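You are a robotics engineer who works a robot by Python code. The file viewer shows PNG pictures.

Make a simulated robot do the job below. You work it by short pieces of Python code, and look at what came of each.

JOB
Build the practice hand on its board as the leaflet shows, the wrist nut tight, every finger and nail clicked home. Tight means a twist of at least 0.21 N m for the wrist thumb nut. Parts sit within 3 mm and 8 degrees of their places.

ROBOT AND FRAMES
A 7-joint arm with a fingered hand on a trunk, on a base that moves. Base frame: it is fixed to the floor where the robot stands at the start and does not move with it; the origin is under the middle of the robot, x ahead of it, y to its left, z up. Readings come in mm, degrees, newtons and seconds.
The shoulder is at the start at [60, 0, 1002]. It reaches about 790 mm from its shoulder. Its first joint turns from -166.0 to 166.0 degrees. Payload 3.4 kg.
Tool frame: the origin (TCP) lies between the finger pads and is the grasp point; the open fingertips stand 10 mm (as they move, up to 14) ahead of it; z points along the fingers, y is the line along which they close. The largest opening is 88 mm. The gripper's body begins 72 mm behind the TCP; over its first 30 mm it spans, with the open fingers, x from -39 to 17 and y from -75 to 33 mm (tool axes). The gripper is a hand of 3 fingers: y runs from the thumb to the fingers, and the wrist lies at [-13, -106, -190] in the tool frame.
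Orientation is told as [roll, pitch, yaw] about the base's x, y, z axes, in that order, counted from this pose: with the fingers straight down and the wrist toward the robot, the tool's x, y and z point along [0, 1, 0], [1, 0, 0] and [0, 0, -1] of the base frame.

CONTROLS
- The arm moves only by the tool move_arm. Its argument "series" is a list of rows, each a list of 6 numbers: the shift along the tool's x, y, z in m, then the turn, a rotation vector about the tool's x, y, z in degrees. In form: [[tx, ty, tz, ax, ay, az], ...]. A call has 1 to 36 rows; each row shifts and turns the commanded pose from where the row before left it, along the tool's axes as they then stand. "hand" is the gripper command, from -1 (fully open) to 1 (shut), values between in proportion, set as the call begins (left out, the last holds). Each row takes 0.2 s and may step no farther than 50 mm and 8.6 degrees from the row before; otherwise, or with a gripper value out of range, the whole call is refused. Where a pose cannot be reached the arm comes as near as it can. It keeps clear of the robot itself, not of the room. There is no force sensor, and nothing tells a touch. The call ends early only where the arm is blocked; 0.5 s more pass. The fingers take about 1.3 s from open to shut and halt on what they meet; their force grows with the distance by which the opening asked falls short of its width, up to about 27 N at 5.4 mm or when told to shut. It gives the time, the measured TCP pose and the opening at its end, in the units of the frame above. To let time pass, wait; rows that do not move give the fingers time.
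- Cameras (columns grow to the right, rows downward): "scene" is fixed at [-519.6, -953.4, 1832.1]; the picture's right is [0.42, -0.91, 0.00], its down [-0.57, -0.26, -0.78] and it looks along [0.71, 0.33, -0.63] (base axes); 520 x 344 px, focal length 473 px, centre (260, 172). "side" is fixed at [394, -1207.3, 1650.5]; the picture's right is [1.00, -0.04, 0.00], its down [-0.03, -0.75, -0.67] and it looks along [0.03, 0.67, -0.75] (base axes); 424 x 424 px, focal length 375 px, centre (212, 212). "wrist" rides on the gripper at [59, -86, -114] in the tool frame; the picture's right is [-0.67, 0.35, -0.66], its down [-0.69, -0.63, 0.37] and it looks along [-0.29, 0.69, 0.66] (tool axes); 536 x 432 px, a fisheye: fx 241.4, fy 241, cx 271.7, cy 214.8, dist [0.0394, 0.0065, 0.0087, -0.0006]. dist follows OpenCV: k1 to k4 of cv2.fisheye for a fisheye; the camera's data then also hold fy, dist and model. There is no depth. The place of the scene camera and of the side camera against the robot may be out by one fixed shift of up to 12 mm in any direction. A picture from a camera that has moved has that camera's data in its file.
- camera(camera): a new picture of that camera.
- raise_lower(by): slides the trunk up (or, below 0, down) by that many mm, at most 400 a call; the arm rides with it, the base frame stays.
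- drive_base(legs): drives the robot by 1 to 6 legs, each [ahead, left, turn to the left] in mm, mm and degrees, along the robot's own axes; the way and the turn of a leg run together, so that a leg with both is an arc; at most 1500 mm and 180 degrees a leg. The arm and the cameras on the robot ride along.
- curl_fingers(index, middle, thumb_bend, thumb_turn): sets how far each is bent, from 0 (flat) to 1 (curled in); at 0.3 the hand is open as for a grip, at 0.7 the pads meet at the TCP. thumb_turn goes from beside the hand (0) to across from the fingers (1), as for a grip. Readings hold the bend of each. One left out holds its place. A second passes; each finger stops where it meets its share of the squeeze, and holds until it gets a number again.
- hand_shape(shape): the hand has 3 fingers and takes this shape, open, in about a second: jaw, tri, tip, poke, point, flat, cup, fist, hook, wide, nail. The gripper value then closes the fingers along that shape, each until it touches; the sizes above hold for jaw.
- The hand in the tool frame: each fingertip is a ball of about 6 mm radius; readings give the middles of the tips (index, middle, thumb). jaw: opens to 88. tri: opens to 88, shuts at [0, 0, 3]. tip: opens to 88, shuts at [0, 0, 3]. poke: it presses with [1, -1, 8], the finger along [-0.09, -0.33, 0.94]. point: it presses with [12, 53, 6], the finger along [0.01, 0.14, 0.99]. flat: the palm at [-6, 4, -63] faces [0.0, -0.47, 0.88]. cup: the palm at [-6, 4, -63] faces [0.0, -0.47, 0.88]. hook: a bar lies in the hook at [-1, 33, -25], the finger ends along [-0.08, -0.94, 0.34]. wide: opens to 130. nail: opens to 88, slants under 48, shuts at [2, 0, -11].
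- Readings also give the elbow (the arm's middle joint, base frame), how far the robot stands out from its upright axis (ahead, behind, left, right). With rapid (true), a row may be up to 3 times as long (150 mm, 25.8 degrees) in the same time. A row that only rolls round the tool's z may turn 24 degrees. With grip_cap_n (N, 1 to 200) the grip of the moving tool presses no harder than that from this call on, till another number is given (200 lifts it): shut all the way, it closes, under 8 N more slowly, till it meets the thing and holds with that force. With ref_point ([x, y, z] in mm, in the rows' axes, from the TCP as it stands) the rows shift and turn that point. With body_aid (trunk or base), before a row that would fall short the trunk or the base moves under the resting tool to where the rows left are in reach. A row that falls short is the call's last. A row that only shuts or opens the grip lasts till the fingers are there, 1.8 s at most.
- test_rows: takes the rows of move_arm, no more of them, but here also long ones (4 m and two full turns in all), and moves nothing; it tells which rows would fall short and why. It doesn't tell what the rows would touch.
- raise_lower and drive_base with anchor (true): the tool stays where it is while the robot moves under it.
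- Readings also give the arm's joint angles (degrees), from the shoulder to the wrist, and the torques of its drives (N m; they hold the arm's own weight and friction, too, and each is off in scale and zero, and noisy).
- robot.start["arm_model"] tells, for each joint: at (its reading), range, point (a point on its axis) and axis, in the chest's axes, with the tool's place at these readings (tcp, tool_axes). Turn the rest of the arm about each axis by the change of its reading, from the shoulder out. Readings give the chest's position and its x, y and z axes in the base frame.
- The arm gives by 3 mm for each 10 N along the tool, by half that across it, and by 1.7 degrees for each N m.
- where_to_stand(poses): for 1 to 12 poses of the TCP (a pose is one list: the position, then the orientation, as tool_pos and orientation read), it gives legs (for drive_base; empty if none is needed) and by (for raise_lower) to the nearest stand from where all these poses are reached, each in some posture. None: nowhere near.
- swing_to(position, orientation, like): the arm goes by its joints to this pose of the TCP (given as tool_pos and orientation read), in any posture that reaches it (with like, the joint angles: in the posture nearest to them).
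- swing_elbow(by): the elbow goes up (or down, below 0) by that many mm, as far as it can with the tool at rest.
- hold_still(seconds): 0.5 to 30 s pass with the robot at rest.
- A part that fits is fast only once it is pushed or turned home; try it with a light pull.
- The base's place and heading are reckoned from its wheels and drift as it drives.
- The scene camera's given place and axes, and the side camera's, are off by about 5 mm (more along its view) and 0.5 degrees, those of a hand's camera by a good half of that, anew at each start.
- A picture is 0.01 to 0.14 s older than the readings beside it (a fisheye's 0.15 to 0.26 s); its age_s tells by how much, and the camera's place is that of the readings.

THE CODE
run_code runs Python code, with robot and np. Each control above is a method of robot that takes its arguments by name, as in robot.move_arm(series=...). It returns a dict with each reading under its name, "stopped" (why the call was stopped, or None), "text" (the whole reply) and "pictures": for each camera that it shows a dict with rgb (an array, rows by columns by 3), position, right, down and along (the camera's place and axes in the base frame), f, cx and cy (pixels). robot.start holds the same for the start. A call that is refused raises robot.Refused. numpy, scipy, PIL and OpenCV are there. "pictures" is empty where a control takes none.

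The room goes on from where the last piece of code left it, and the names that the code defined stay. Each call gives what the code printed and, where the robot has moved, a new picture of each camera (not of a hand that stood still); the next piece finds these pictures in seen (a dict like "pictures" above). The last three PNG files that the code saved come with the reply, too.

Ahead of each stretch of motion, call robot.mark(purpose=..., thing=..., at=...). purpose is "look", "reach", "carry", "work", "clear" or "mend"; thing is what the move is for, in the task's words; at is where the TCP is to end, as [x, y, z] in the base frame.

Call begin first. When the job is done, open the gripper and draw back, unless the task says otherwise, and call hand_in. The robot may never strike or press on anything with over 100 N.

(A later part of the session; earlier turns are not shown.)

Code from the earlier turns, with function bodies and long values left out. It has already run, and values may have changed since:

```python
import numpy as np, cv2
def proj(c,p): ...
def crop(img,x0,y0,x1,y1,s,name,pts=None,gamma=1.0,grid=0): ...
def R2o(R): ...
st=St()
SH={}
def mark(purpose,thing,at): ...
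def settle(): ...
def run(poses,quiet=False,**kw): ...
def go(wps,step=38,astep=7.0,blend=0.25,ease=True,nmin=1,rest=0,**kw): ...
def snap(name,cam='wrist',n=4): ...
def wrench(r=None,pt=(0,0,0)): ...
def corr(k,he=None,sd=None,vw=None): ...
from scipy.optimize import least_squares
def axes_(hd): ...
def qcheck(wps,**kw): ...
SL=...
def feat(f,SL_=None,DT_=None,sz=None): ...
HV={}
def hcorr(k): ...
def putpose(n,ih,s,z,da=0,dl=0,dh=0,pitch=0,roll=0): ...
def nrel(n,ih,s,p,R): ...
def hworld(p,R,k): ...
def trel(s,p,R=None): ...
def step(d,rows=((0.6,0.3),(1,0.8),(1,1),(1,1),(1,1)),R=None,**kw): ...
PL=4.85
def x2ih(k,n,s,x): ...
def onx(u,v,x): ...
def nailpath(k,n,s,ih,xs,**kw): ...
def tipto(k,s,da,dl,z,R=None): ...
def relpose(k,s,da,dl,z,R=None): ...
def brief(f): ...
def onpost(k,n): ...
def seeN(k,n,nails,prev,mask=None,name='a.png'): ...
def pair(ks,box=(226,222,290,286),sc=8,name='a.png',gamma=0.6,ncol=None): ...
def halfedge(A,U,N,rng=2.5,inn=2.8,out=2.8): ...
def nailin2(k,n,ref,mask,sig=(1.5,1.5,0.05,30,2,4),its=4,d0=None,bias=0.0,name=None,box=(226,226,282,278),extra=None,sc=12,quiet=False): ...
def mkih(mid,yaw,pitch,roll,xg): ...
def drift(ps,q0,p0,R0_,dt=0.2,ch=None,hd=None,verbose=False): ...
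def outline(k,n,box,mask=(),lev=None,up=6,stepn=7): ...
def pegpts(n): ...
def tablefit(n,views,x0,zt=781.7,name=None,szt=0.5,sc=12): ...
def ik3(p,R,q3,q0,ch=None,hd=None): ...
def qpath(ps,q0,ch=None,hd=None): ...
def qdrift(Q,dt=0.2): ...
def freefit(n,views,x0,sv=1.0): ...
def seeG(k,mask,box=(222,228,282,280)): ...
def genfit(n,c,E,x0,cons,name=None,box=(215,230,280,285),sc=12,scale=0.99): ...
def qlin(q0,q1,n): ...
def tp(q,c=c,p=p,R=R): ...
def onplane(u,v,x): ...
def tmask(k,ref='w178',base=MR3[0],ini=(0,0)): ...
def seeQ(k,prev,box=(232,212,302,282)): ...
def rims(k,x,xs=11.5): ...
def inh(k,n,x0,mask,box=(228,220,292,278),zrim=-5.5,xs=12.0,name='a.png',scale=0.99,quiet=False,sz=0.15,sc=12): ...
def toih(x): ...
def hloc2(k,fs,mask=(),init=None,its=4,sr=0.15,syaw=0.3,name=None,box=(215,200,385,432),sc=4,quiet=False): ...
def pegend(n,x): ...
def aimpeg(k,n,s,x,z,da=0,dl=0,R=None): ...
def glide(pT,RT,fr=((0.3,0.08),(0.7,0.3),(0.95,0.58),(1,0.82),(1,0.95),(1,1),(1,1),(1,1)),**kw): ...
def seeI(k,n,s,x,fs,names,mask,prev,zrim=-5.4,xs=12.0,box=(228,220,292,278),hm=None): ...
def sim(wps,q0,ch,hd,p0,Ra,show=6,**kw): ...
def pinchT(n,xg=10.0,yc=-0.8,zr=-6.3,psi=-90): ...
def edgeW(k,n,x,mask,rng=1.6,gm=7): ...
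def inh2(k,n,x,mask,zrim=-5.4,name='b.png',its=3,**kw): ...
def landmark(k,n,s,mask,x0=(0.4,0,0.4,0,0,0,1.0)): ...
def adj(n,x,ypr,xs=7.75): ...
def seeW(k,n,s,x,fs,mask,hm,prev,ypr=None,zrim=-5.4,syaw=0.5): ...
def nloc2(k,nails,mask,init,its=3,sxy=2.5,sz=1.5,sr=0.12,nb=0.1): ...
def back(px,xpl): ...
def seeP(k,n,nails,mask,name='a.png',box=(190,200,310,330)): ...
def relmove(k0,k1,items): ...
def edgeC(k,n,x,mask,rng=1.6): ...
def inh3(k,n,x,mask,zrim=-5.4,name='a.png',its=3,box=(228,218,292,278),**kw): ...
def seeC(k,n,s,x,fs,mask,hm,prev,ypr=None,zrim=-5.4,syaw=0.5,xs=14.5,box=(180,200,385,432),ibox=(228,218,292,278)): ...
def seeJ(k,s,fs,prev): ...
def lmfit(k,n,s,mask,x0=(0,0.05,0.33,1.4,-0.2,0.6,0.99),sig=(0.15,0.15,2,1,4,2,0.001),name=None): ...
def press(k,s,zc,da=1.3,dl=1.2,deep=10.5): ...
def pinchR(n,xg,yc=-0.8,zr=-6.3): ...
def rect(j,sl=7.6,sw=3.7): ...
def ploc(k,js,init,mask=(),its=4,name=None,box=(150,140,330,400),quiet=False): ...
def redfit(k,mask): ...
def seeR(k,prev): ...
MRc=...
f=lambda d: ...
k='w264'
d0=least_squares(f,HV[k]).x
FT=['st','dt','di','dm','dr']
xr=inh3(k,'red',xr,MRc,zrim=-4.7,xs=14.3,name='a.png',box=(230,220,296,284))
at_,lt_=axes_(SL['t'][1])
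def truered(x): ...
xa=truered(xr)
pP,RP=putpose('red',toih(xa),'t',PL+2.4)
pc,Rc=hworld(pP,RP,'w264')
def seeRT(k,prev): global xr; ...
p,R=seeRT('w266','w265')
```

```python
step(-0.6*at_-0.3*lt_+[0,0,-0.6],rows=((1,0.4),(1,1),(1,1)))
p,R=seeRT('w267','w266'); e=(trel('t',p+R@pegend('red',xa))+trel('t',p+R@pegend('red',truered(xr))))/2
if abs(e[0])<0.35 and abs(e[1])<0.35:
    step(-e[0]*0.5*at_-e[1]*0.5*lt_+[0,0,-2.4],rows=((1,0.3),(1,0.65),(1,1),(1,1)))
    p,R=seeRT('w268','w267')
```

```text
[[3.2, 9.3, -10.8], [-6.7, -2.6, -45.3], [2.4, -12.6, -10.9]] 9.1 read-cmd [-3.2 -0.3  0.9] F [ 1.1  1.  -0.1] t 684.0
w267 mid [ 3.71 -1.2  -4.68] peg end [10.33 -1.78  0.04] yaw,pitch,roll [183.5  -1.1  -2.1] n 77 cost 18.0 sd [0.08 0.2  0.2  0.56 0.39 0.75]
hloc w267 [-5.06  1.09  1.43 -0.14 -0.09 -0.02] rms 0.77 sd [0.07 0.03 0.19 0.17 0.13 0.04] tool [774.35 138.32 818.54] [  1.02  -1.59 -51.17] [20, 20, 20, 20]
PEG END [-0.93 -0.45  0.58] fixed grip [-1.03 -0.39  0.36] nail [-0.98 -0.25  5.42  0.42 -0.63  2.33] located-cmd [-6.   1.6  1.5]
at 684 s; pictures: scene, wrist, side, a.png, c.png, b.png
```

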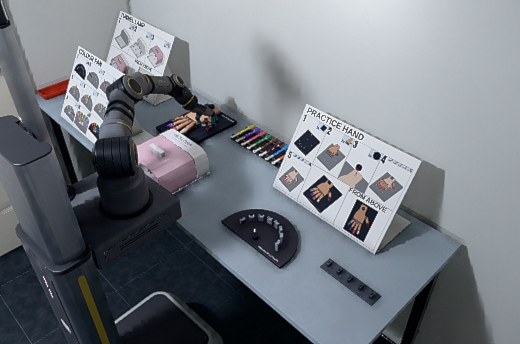

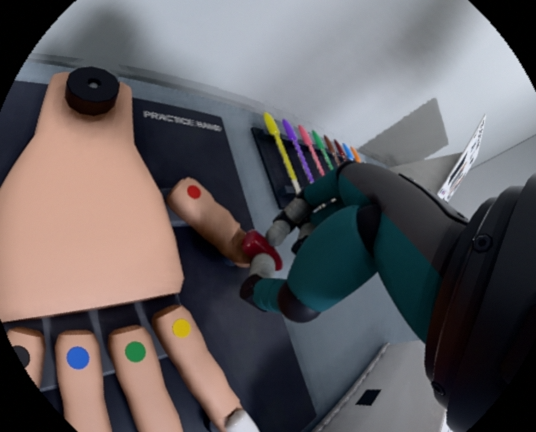

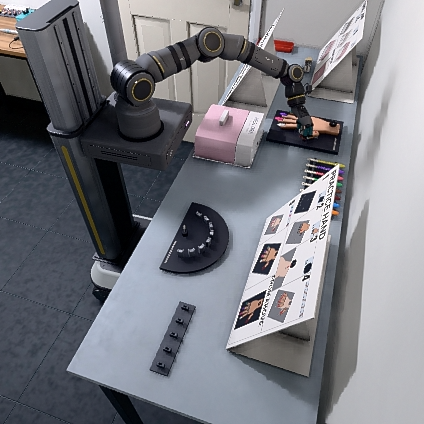

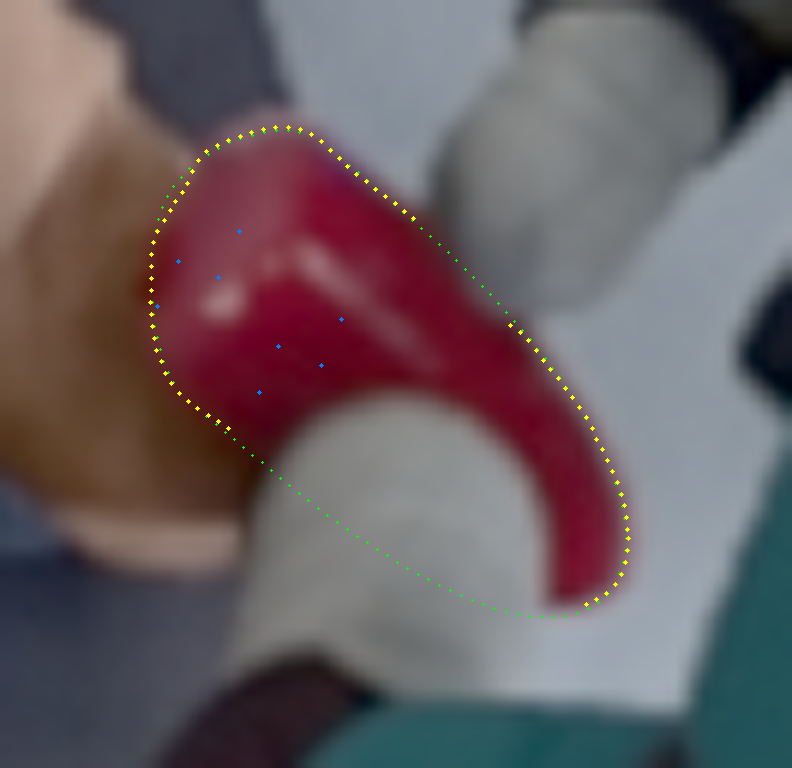

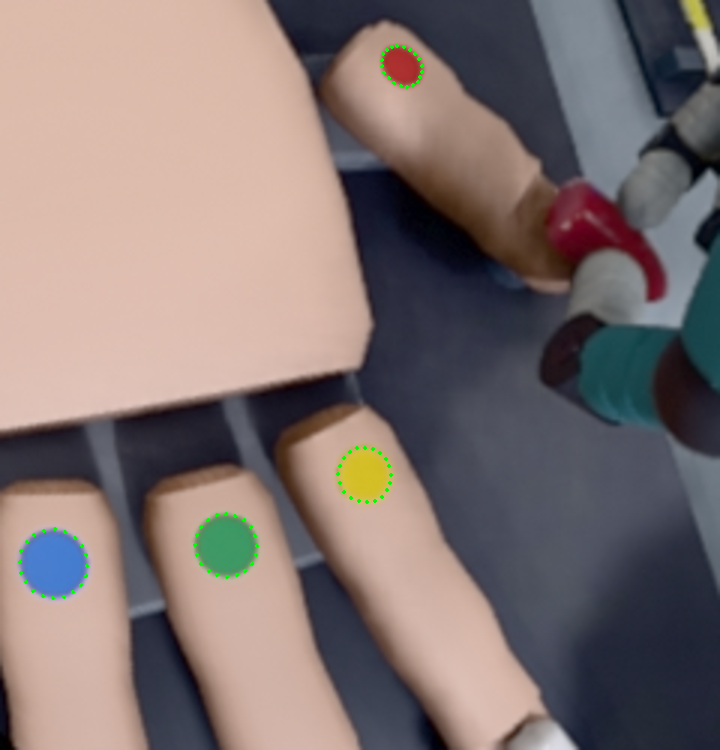

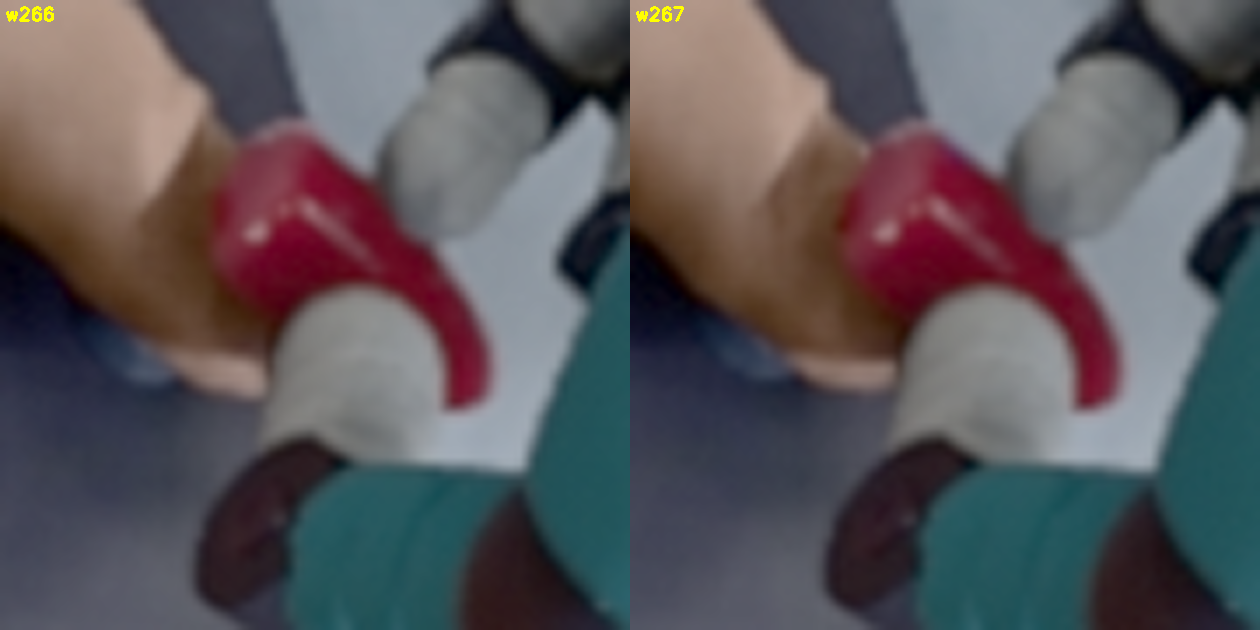

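```python
step(0.85*at_+0.35*lt_+[0,0,-0.2],rows=((1,1),(1,1),(1,1),(1,1),(1,1)))
p,R=seeRT('w268','w267'); e=(trel('t',p+R@pegend('red',xa))+trel('t',p+R@pegend('red',truered(xr))))/2
if abs(e[0])<0.4 and abs(e[1])<0.35:
    step(-e[0]*0.5*at_-e[1]*0.5*lt_+[0,0,-2.2],rows=((1,0.3),(1,0.65),(1,1),(1,1),(1,1)))
    p,R=seeRT('w269','w268')
```

```text
[[3.2, 9.3, -10.8], [-6.7, -2.6, -45.3], [2.4, -12.6, -10.9]] 9.1 read-cmd [-1.8  0.3  1. ] F [-0.3  0.5  0.3] t 685.0
w268 mid [ 3.68 -1.17 -4.66] peg end [10.3  -1.77  0.05] yaw,pitch,roll [183.5  -1.2  -2.3] n 79 cost 17.8 sd [0.08 0.21 0.21 0.57 0.39 0.7 ]
hloc w268 [-5.81  1.12  0.79 -0.09 -0.05  0.07] rms 0.81 sd [0.06 0.03 0.17 0.15 0.12 0.04] tool [774.02 138.35 817.39] [  1.06  -1.57 -51.15] [20, 20, 20, 20]
PEG END [-1.19 -0.22 -0.58] fixed grip [-1.27 -0.15 -0.78] nail [-1.25 -0.04  4.27  0.38 -0.76  2.1 ] located-cmd [-6.8  0.8  0.5]
at 685 s; pictures: scene, wrist, side, a.png, c.png, b.png
```

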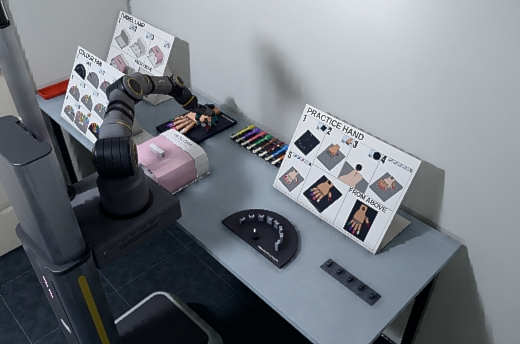

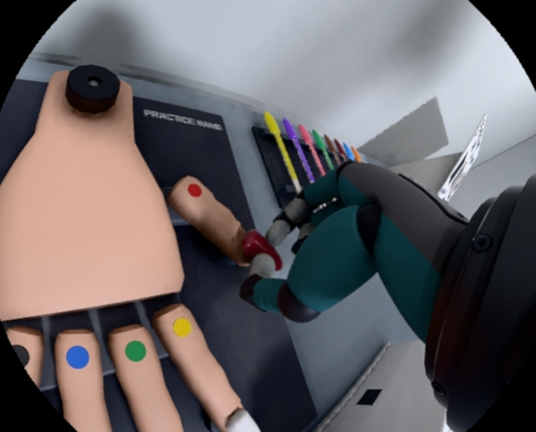

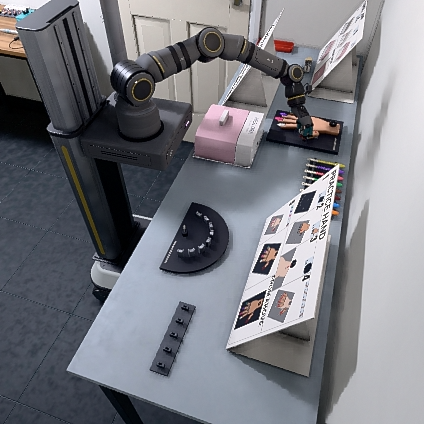

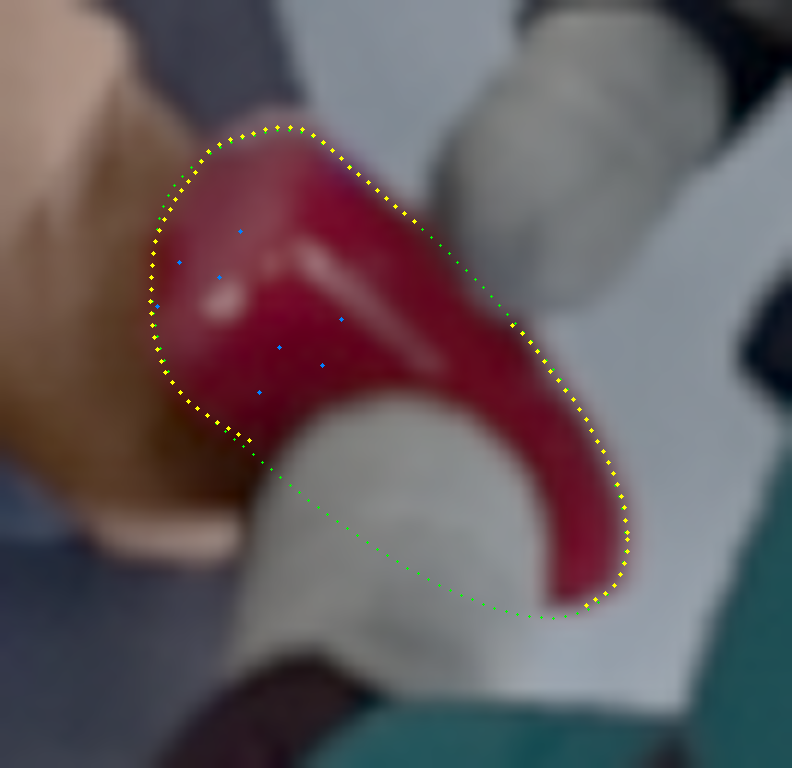

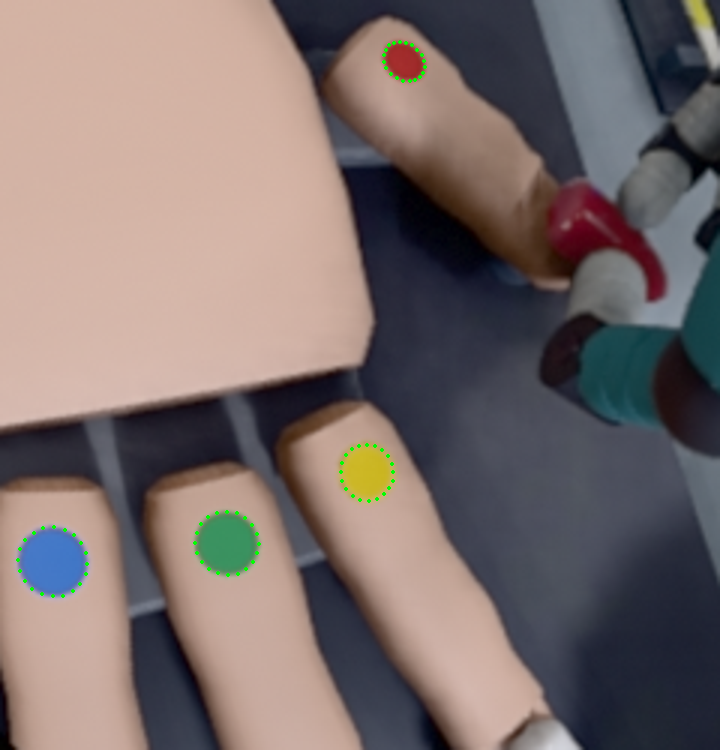

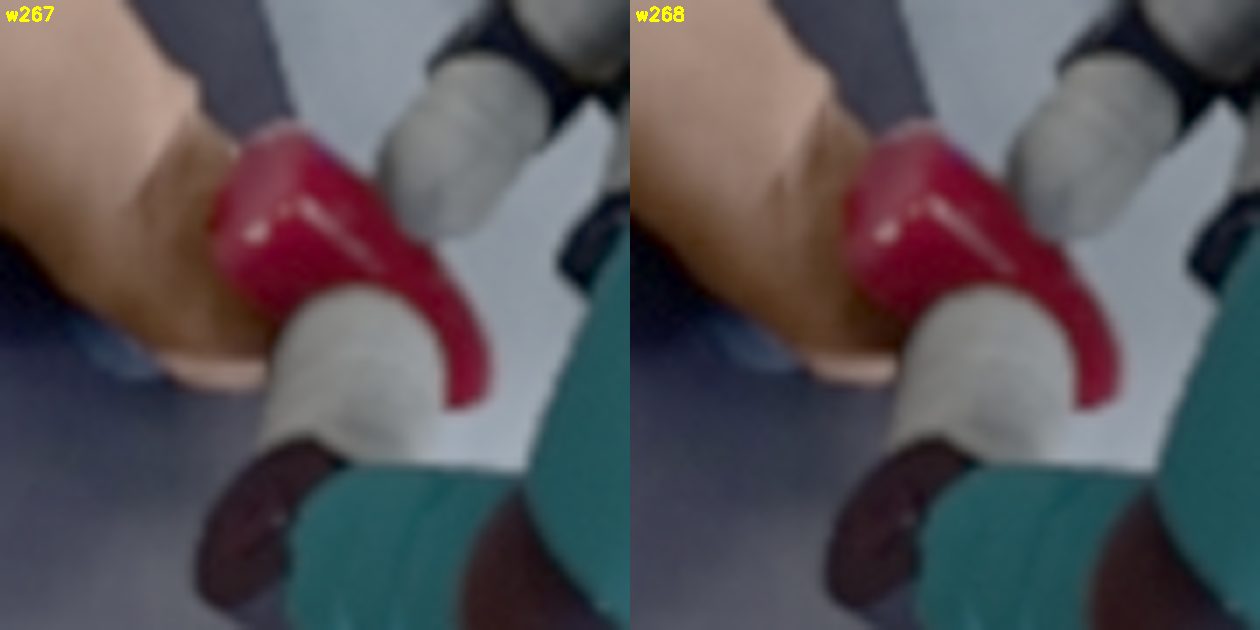

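```python
step(0.8*at_+0.05*lt_+[0,0,0.5],rows=((1,1),(1,1),(1,1),(1,1)))
p,R=seeRT('w269','w268'); e=(trel('t',p+R@pegend('red',xa))+trel('t',p+R@pegend('red',truered(xr))))/2
if abs(e[0])<0.4 and abs(e[1])<0.35:
    step(-e[0]*0.5*at_-e[1]*0.5*lt_+[0,0,-2.0],rows=((1,0.3),(1,0.65),(1,1),(1,1),(1,1)))
    p,R=seeRT('w270','w269')
```

```text
[[3.2, 9.3, -10.8], [-6.7, -2.6, -45.3], [2.4, -12.6, -10.9]] 9.1 read-cmd [-4.6  1.3 -0.4] F [0.  0.2 0.3] t 685.9
w269 mid [ 3.67 -1.24 -4.66] peg end [10.29 -1.77  0.07] yaw,pitch,roll [183.4  -1.   -1.7] n 77 cost 17.2 sd [0.09 0.21 0.21 0.59 0.4  0.73]
hloc w269 [-5.86  0.83 -0.1  -0.1  -0.05  0.09] rms 0.8 sd [0.07 0.03 0.17 0.15 0.12 0.04] tool [774.   139.18 817.69] [  1.06  -1.58 -51.14] [20, 20, 20, 20]
PEG END [-0.68  0.43 -0.29] fixed grip [-0.75  0.5  -0.47] nail [-0.73  0.66  4.56  0.29 -0.65  2.71] located-cmd [-7.4  1.1  0.3]
at 686 s; pictures: scene, wrist, side, a.png, c.png, b.png
```

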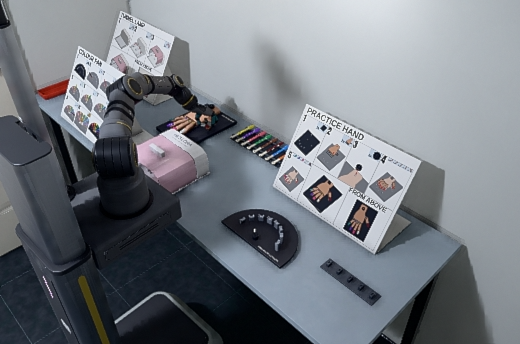

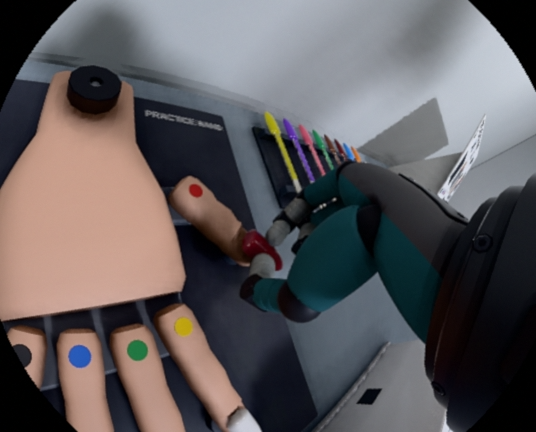

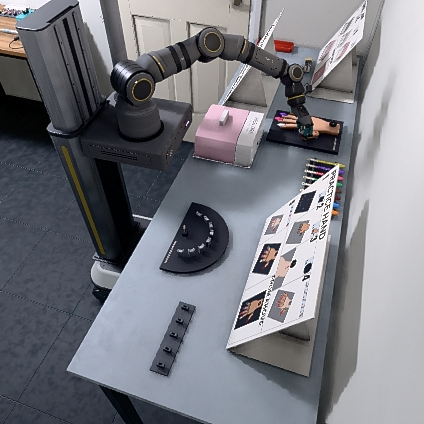

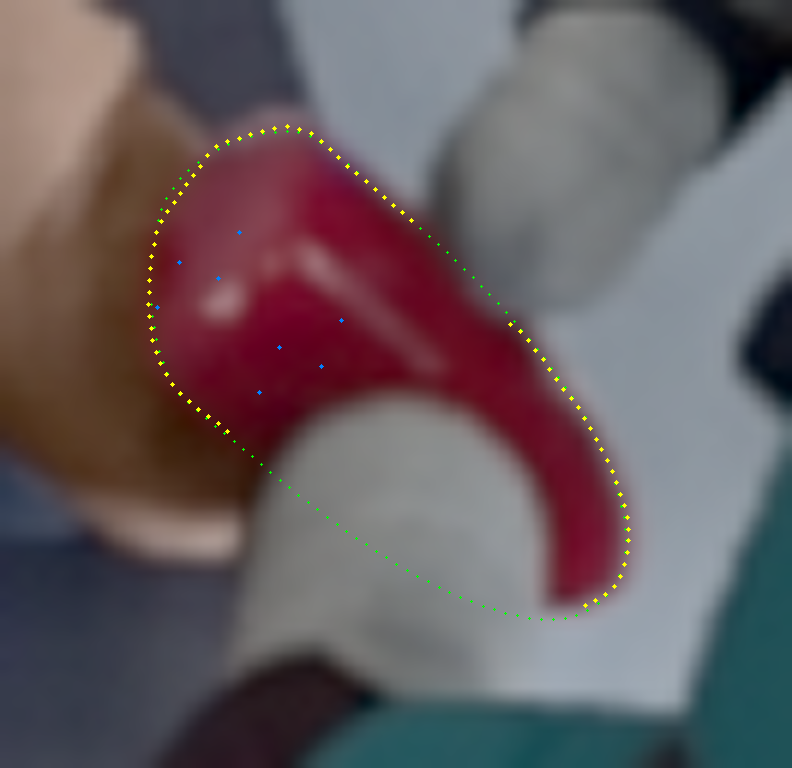

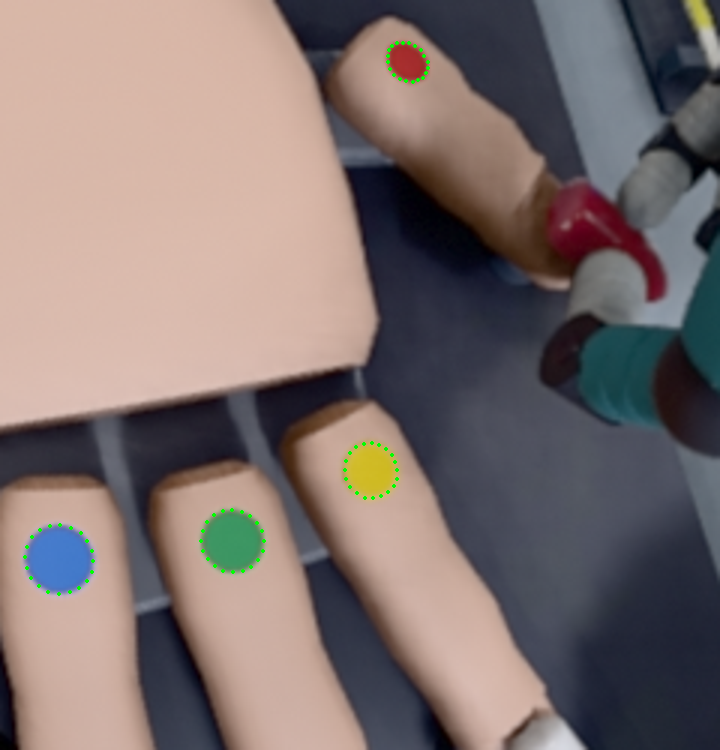

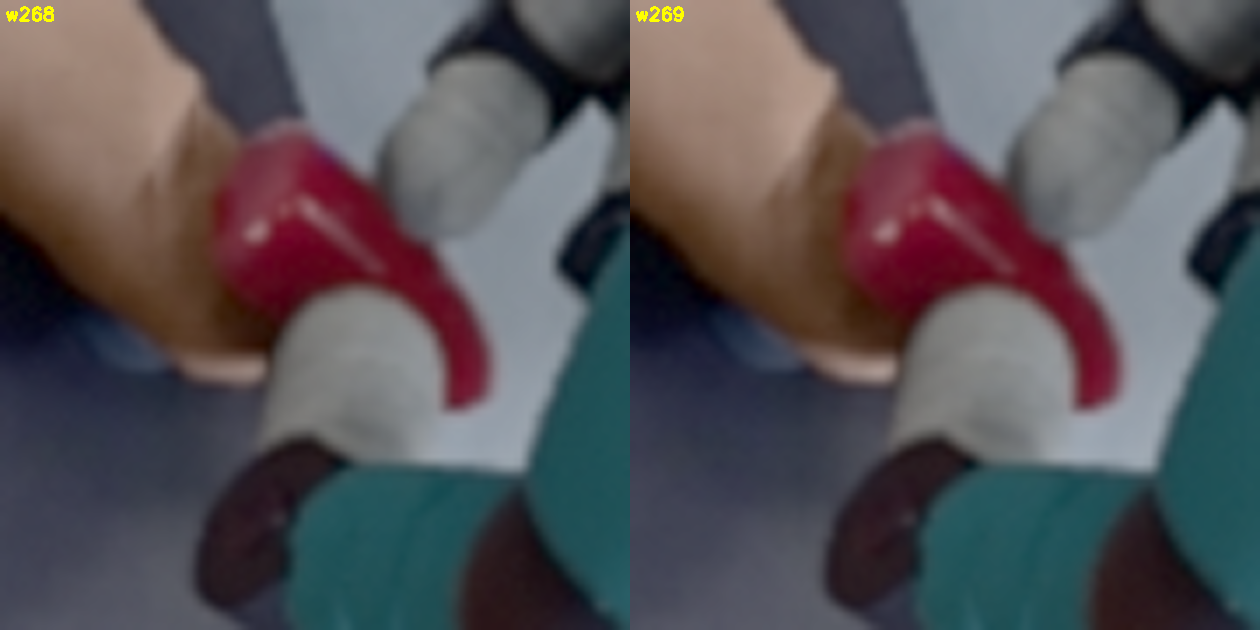

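```python
step([0.55,-0.05,-0.5],rows=((1,0.5),(1,1),(1,1),(1,1)))
p,R=seeRT('w270','w269'); e=(trel('t',p+R@pegend('red',xa))+trel('t',p+R@pegend('red',truered(xr))))/2
if abs(e[0])<0.45 and abs(e[1])<0.4:
    step(-e[0]*0.5*at_-e[1]*0.5*lt_+[0,0,-2.0],rows=((1,0.3),(1,0.65),(1,1),(1,1),(1,1)))
    p,R=seeRT('w271','w270')
```

```text
[[3.2, 9.3, -10.8], [-6.7, -2.6, -45.3], [2.4, -12.6, -10.9]] 9.1 read-cmd [-3.3  1.1  2.1] F [-0.3  0.1 -0.4] t 686.8
w270 mid [ 3.68 -1.14 -4.66] peg end [10.32 -1.45  0.06] yaw,pitch,roll [182.7  -1.1  -0.1] n 76 cost 19.6 sd [0.08 0.23 0.2  0.67 0.38 0.8 ]
hloc w270 [-5.76  0.5   0.02 -0.13 -0.1   0.02] rms 0.84 sd [0.07 0.03 0.18 0.17 0.13 0.05] tool [775.32 139.82 818.26] [  1.1   -1.51 -51.16] [20, 20, 20, 20]
PEG END [ 0.76 -0.27  0.31] fixed grip [0.68 0.12 0.11] nail [ 0.7   0.09  5.14 -0.44 -0.8   4.24] located-cmd [-6.6  1.8  1.4]
at 687 s; pictures: scene, wrist, side, a.png, c.png, b.png
```

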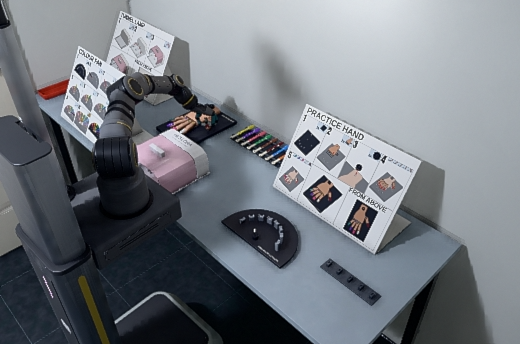

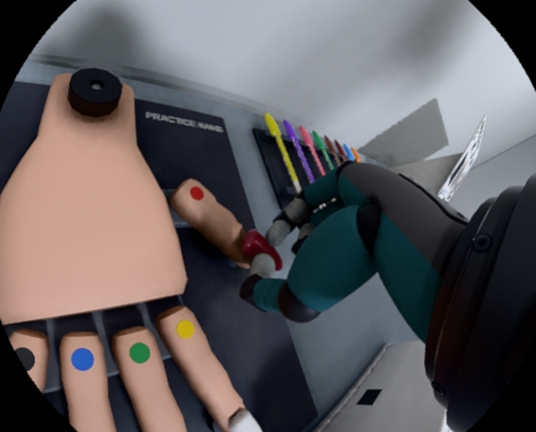

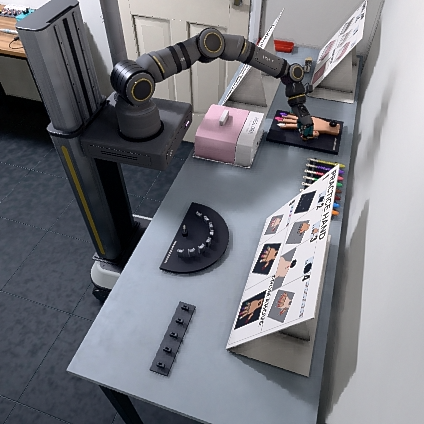

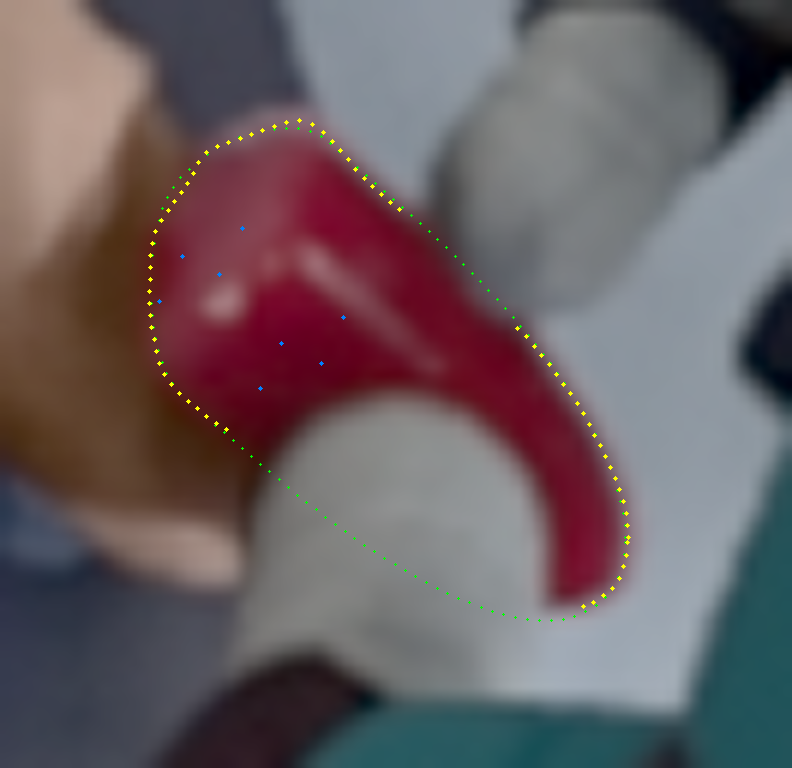

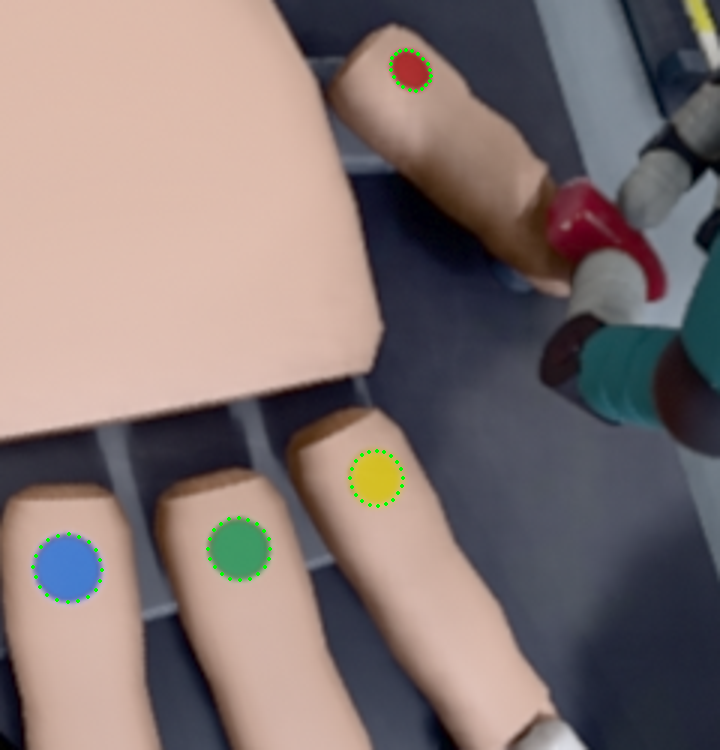

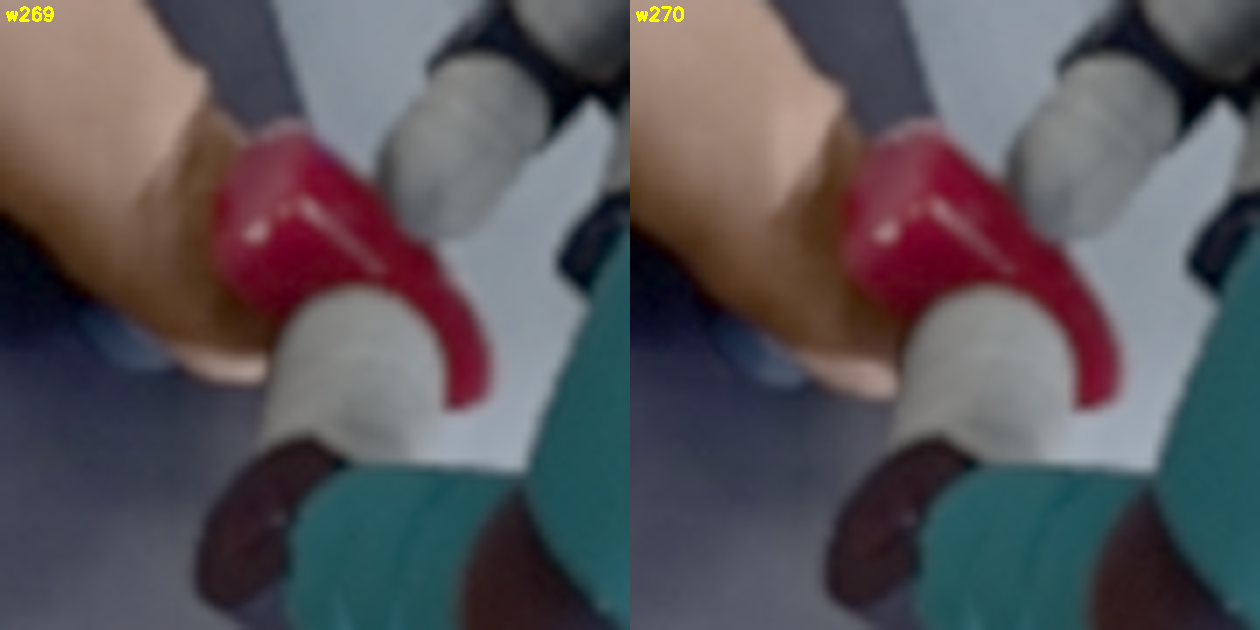

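```python
step(-0.15*at_+[0,0,-1.6],rows=((1,0.4),(1,0.8),(1,1),(1,1)))
p,R=seeRT('w271','w270')
```

```text
[[3.2, 9.3, -10.8], [-6.7, -2.6, -45.3], [2.4, -12.6, -10.9]] 9.1 read-cmd [-2.2  0.3  0.6] F [-1.6  0.2  1. ] t 687.7
w271 mid [ 3.68 -1.19 -4.67] peg end [10.32 -1.7   0.03] yaw,pitch,roll [183.4  -1.2  -1.5] n 78 cost 15.3 sd [0.08 0.22 0.2  0.61 0.39 0.68]
hloc w271 [-5.98 -0.24  0.89 -0.08 -0.07 -0.03] rms 0.9 sd [0.07 0.03 0.17 0.15 0.12 0.05] tool [775.33 138.98 816.94] [  1.11  -1.52 -51.15] [20, 20, 20, 20]
PEG END [ 0.23 -0.66 -1.  ] fixed grip [ 0.14 -0.52 -1.22] nail [ 0.16 -0.41  3.85  0.29 -0.88  2.87] located-cmd [-6.5  1.   1.7]
at 688 s; pictures: scene, wrist, side, a.png, c.png, b.png
```

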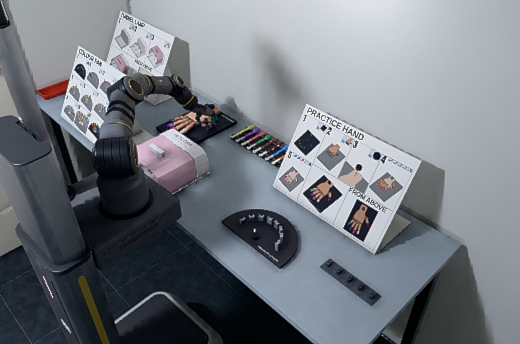

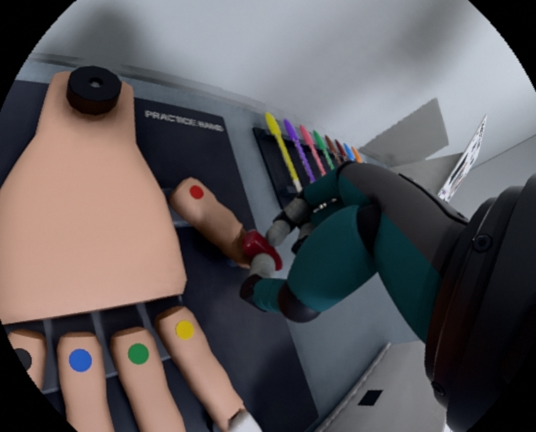

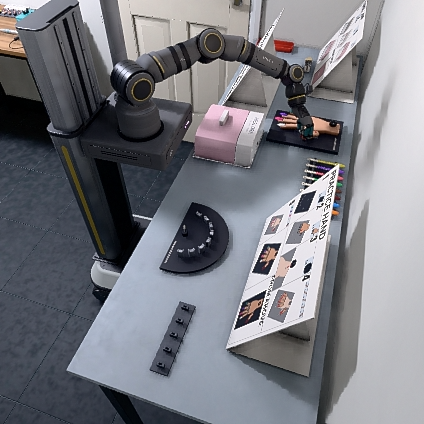

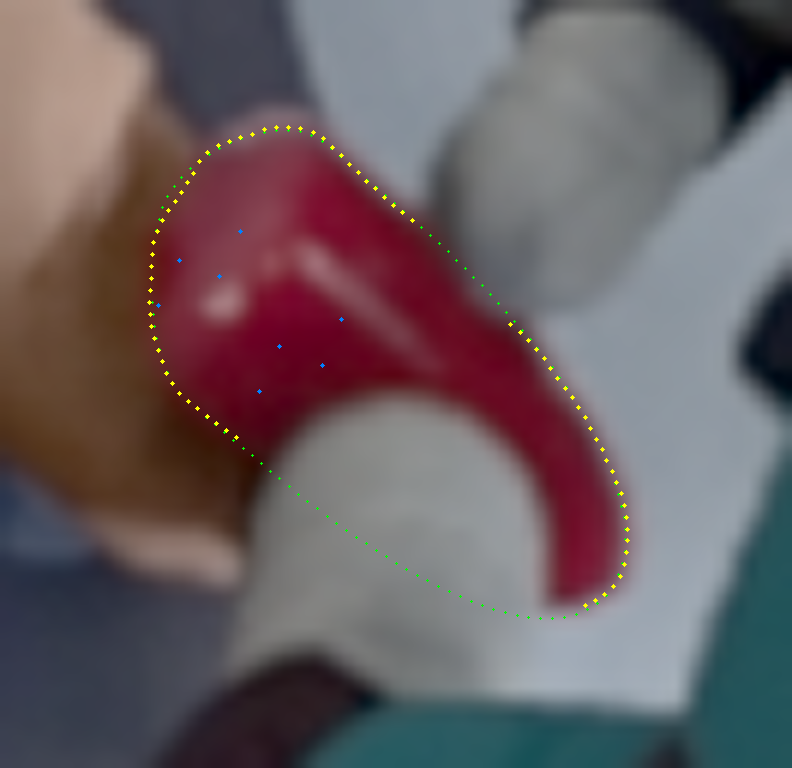

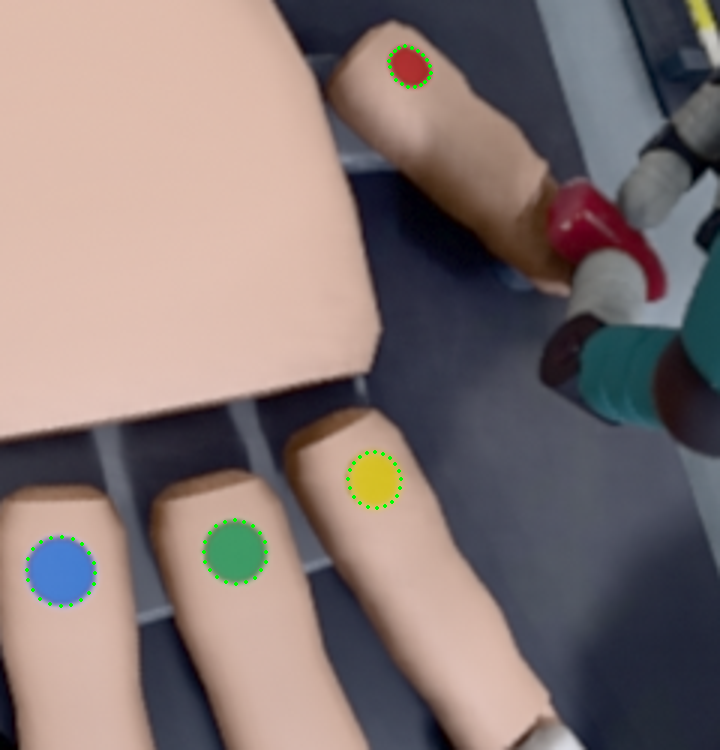

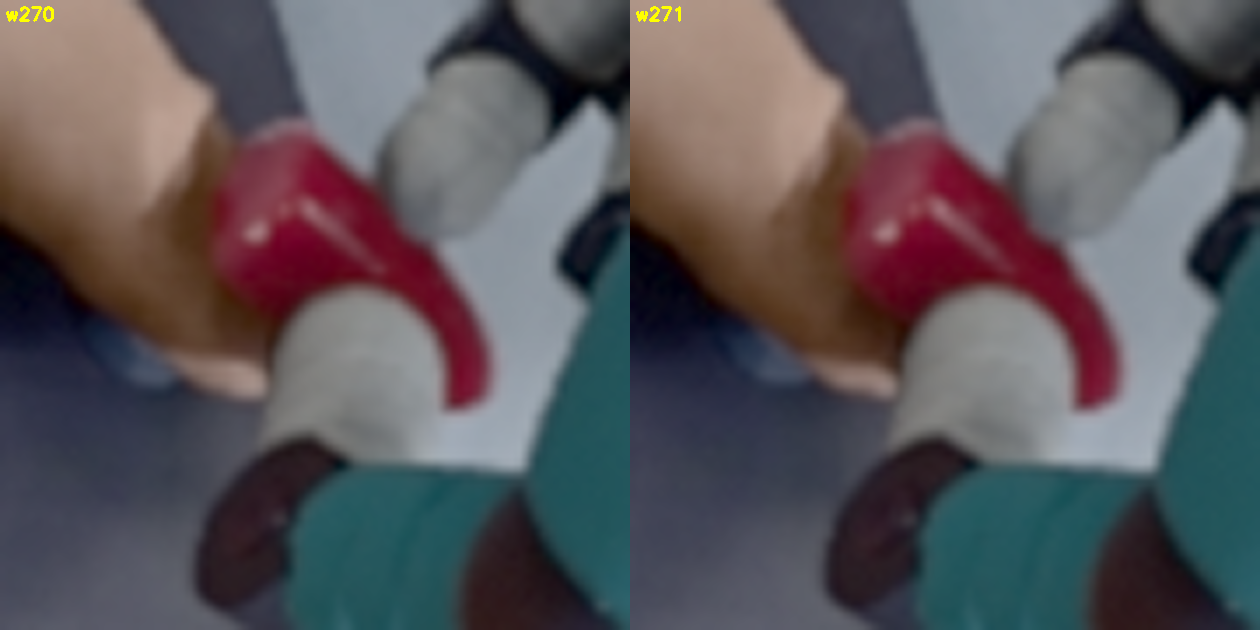

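```python
import inspect
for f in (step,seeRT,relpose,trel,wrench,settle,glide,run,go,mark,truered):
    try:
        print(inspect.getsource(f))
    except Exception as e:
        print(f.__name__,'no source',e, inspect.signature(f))
print(st.cp, st.p, R2o(st.cR), st.r.get('opening'))
print(at_,lt_)
```

```text
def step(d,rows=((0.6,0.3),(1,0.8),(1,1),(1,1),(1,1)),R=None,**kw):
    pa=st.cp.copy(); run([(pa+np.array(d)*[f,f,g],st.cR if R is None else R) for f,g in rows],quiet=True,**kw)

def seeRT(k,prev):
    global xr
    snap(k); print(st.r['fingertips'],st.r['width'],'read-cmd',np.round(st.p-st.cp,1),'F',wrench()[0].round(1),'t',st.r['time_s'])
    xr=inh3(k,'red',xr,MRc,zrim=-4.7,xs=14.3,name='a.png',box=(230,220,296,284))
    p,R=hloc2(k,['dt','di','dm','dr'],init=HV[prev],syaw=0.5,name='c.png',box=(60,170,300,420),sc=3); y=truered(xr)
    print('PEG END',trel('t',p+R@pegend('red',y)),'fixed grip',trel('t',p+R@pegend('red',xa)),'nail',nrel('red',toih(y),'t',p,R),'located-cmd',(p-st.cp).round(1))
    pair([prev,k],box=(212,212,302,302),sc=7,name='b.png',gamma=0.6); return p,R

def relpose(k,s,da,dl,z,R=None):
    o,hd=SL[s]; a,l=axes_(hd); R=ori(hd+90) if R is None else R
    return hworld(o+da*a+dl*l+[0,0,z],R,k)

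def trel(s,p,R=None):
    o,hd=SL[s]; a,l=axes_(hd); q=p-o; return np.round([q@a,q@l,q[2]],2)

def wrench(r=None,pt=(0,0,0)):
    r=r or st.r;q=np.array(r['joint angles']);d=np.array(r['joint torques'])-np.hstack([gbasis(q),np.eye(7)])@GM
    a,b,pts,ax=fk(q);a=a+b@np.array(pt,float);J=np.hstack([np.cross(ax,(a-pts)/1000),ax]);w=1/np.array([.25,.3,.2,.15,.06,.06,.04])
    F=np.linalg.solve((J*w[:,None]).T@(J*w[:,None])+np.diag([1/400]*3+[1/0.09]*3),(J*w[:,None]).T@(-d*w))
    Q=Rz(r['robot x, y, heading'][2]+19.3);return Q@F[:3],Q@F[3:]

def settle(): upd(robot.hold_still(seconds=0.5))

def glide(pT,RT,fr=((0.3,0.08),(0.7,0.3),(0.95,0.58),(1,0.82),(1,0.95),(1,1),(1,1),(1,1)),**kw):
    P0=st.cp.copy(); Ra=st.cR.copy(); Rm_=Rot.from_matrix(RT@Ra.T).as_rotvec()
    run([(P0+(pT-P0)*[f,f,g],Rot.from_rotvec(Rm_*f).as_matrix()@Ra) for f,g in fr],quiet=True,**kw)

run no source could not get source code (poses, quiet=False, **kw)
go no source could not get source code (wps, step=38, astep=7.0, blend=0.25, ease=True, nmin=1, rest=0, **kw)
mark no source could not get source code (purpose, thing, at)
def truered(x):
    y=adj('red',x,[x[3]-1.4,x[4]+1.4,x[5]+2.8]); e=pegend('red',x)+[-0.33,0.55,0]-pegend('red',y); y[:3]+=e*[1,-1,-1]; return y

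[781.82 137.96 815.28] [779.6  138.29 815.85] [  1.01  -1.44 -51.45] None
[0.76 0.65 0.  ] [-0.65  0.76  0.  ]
at 688 s; pictures: none, as the robot has not moved
```

```python
mark('carry','red nail (thumb)',[782,138,812])
step(0.4*lt_+np.array([0,0,-1.8]),rows=((1,0.4),(1,0.8),(1,1),(1,1)))
p,R=seeRT('w272','w271')
```

```text
[[3.2, 9.3, -10.8], [-6.7, -2.6, -45.3], [1.6, -13.2, -11.7]] 9.3 read-cmd [-1.8  0.1  1.9] F [-2.8 -0.3  2.7] t 688.6
w272 mid [ 3.63 -1.26 -4.67] peg end [10.29 -1.83  0.01] yaw,pitch,roll [183.7  -1.5  -1.6] n 78 cost 19.5 sd [0.09 0.2  0.2  0.56 0.38 0.73]
hloc w272 [-5.7   0.33  0.79 -0.09 -0.06 -0.01] rms 0.82 sd [0.06 0.03 0.17 0.15 0.12 0.04] tool [775.83 139.49 816.5 ] [  1.09  -1.57 -51.12] [20, 20, 20, 20]
PEG END [ 0.91 -0.47 -1.42] fixed grip [ 0.85 -0.46 -1.66] nail [ 0.81 -0.23  3.42  0.69 -1.11  2.8 ] located-cmd [-5.7  1.2  3. ]
at 689 s; pictures: scene, wrist, side, a.png, c.png, b.png
```

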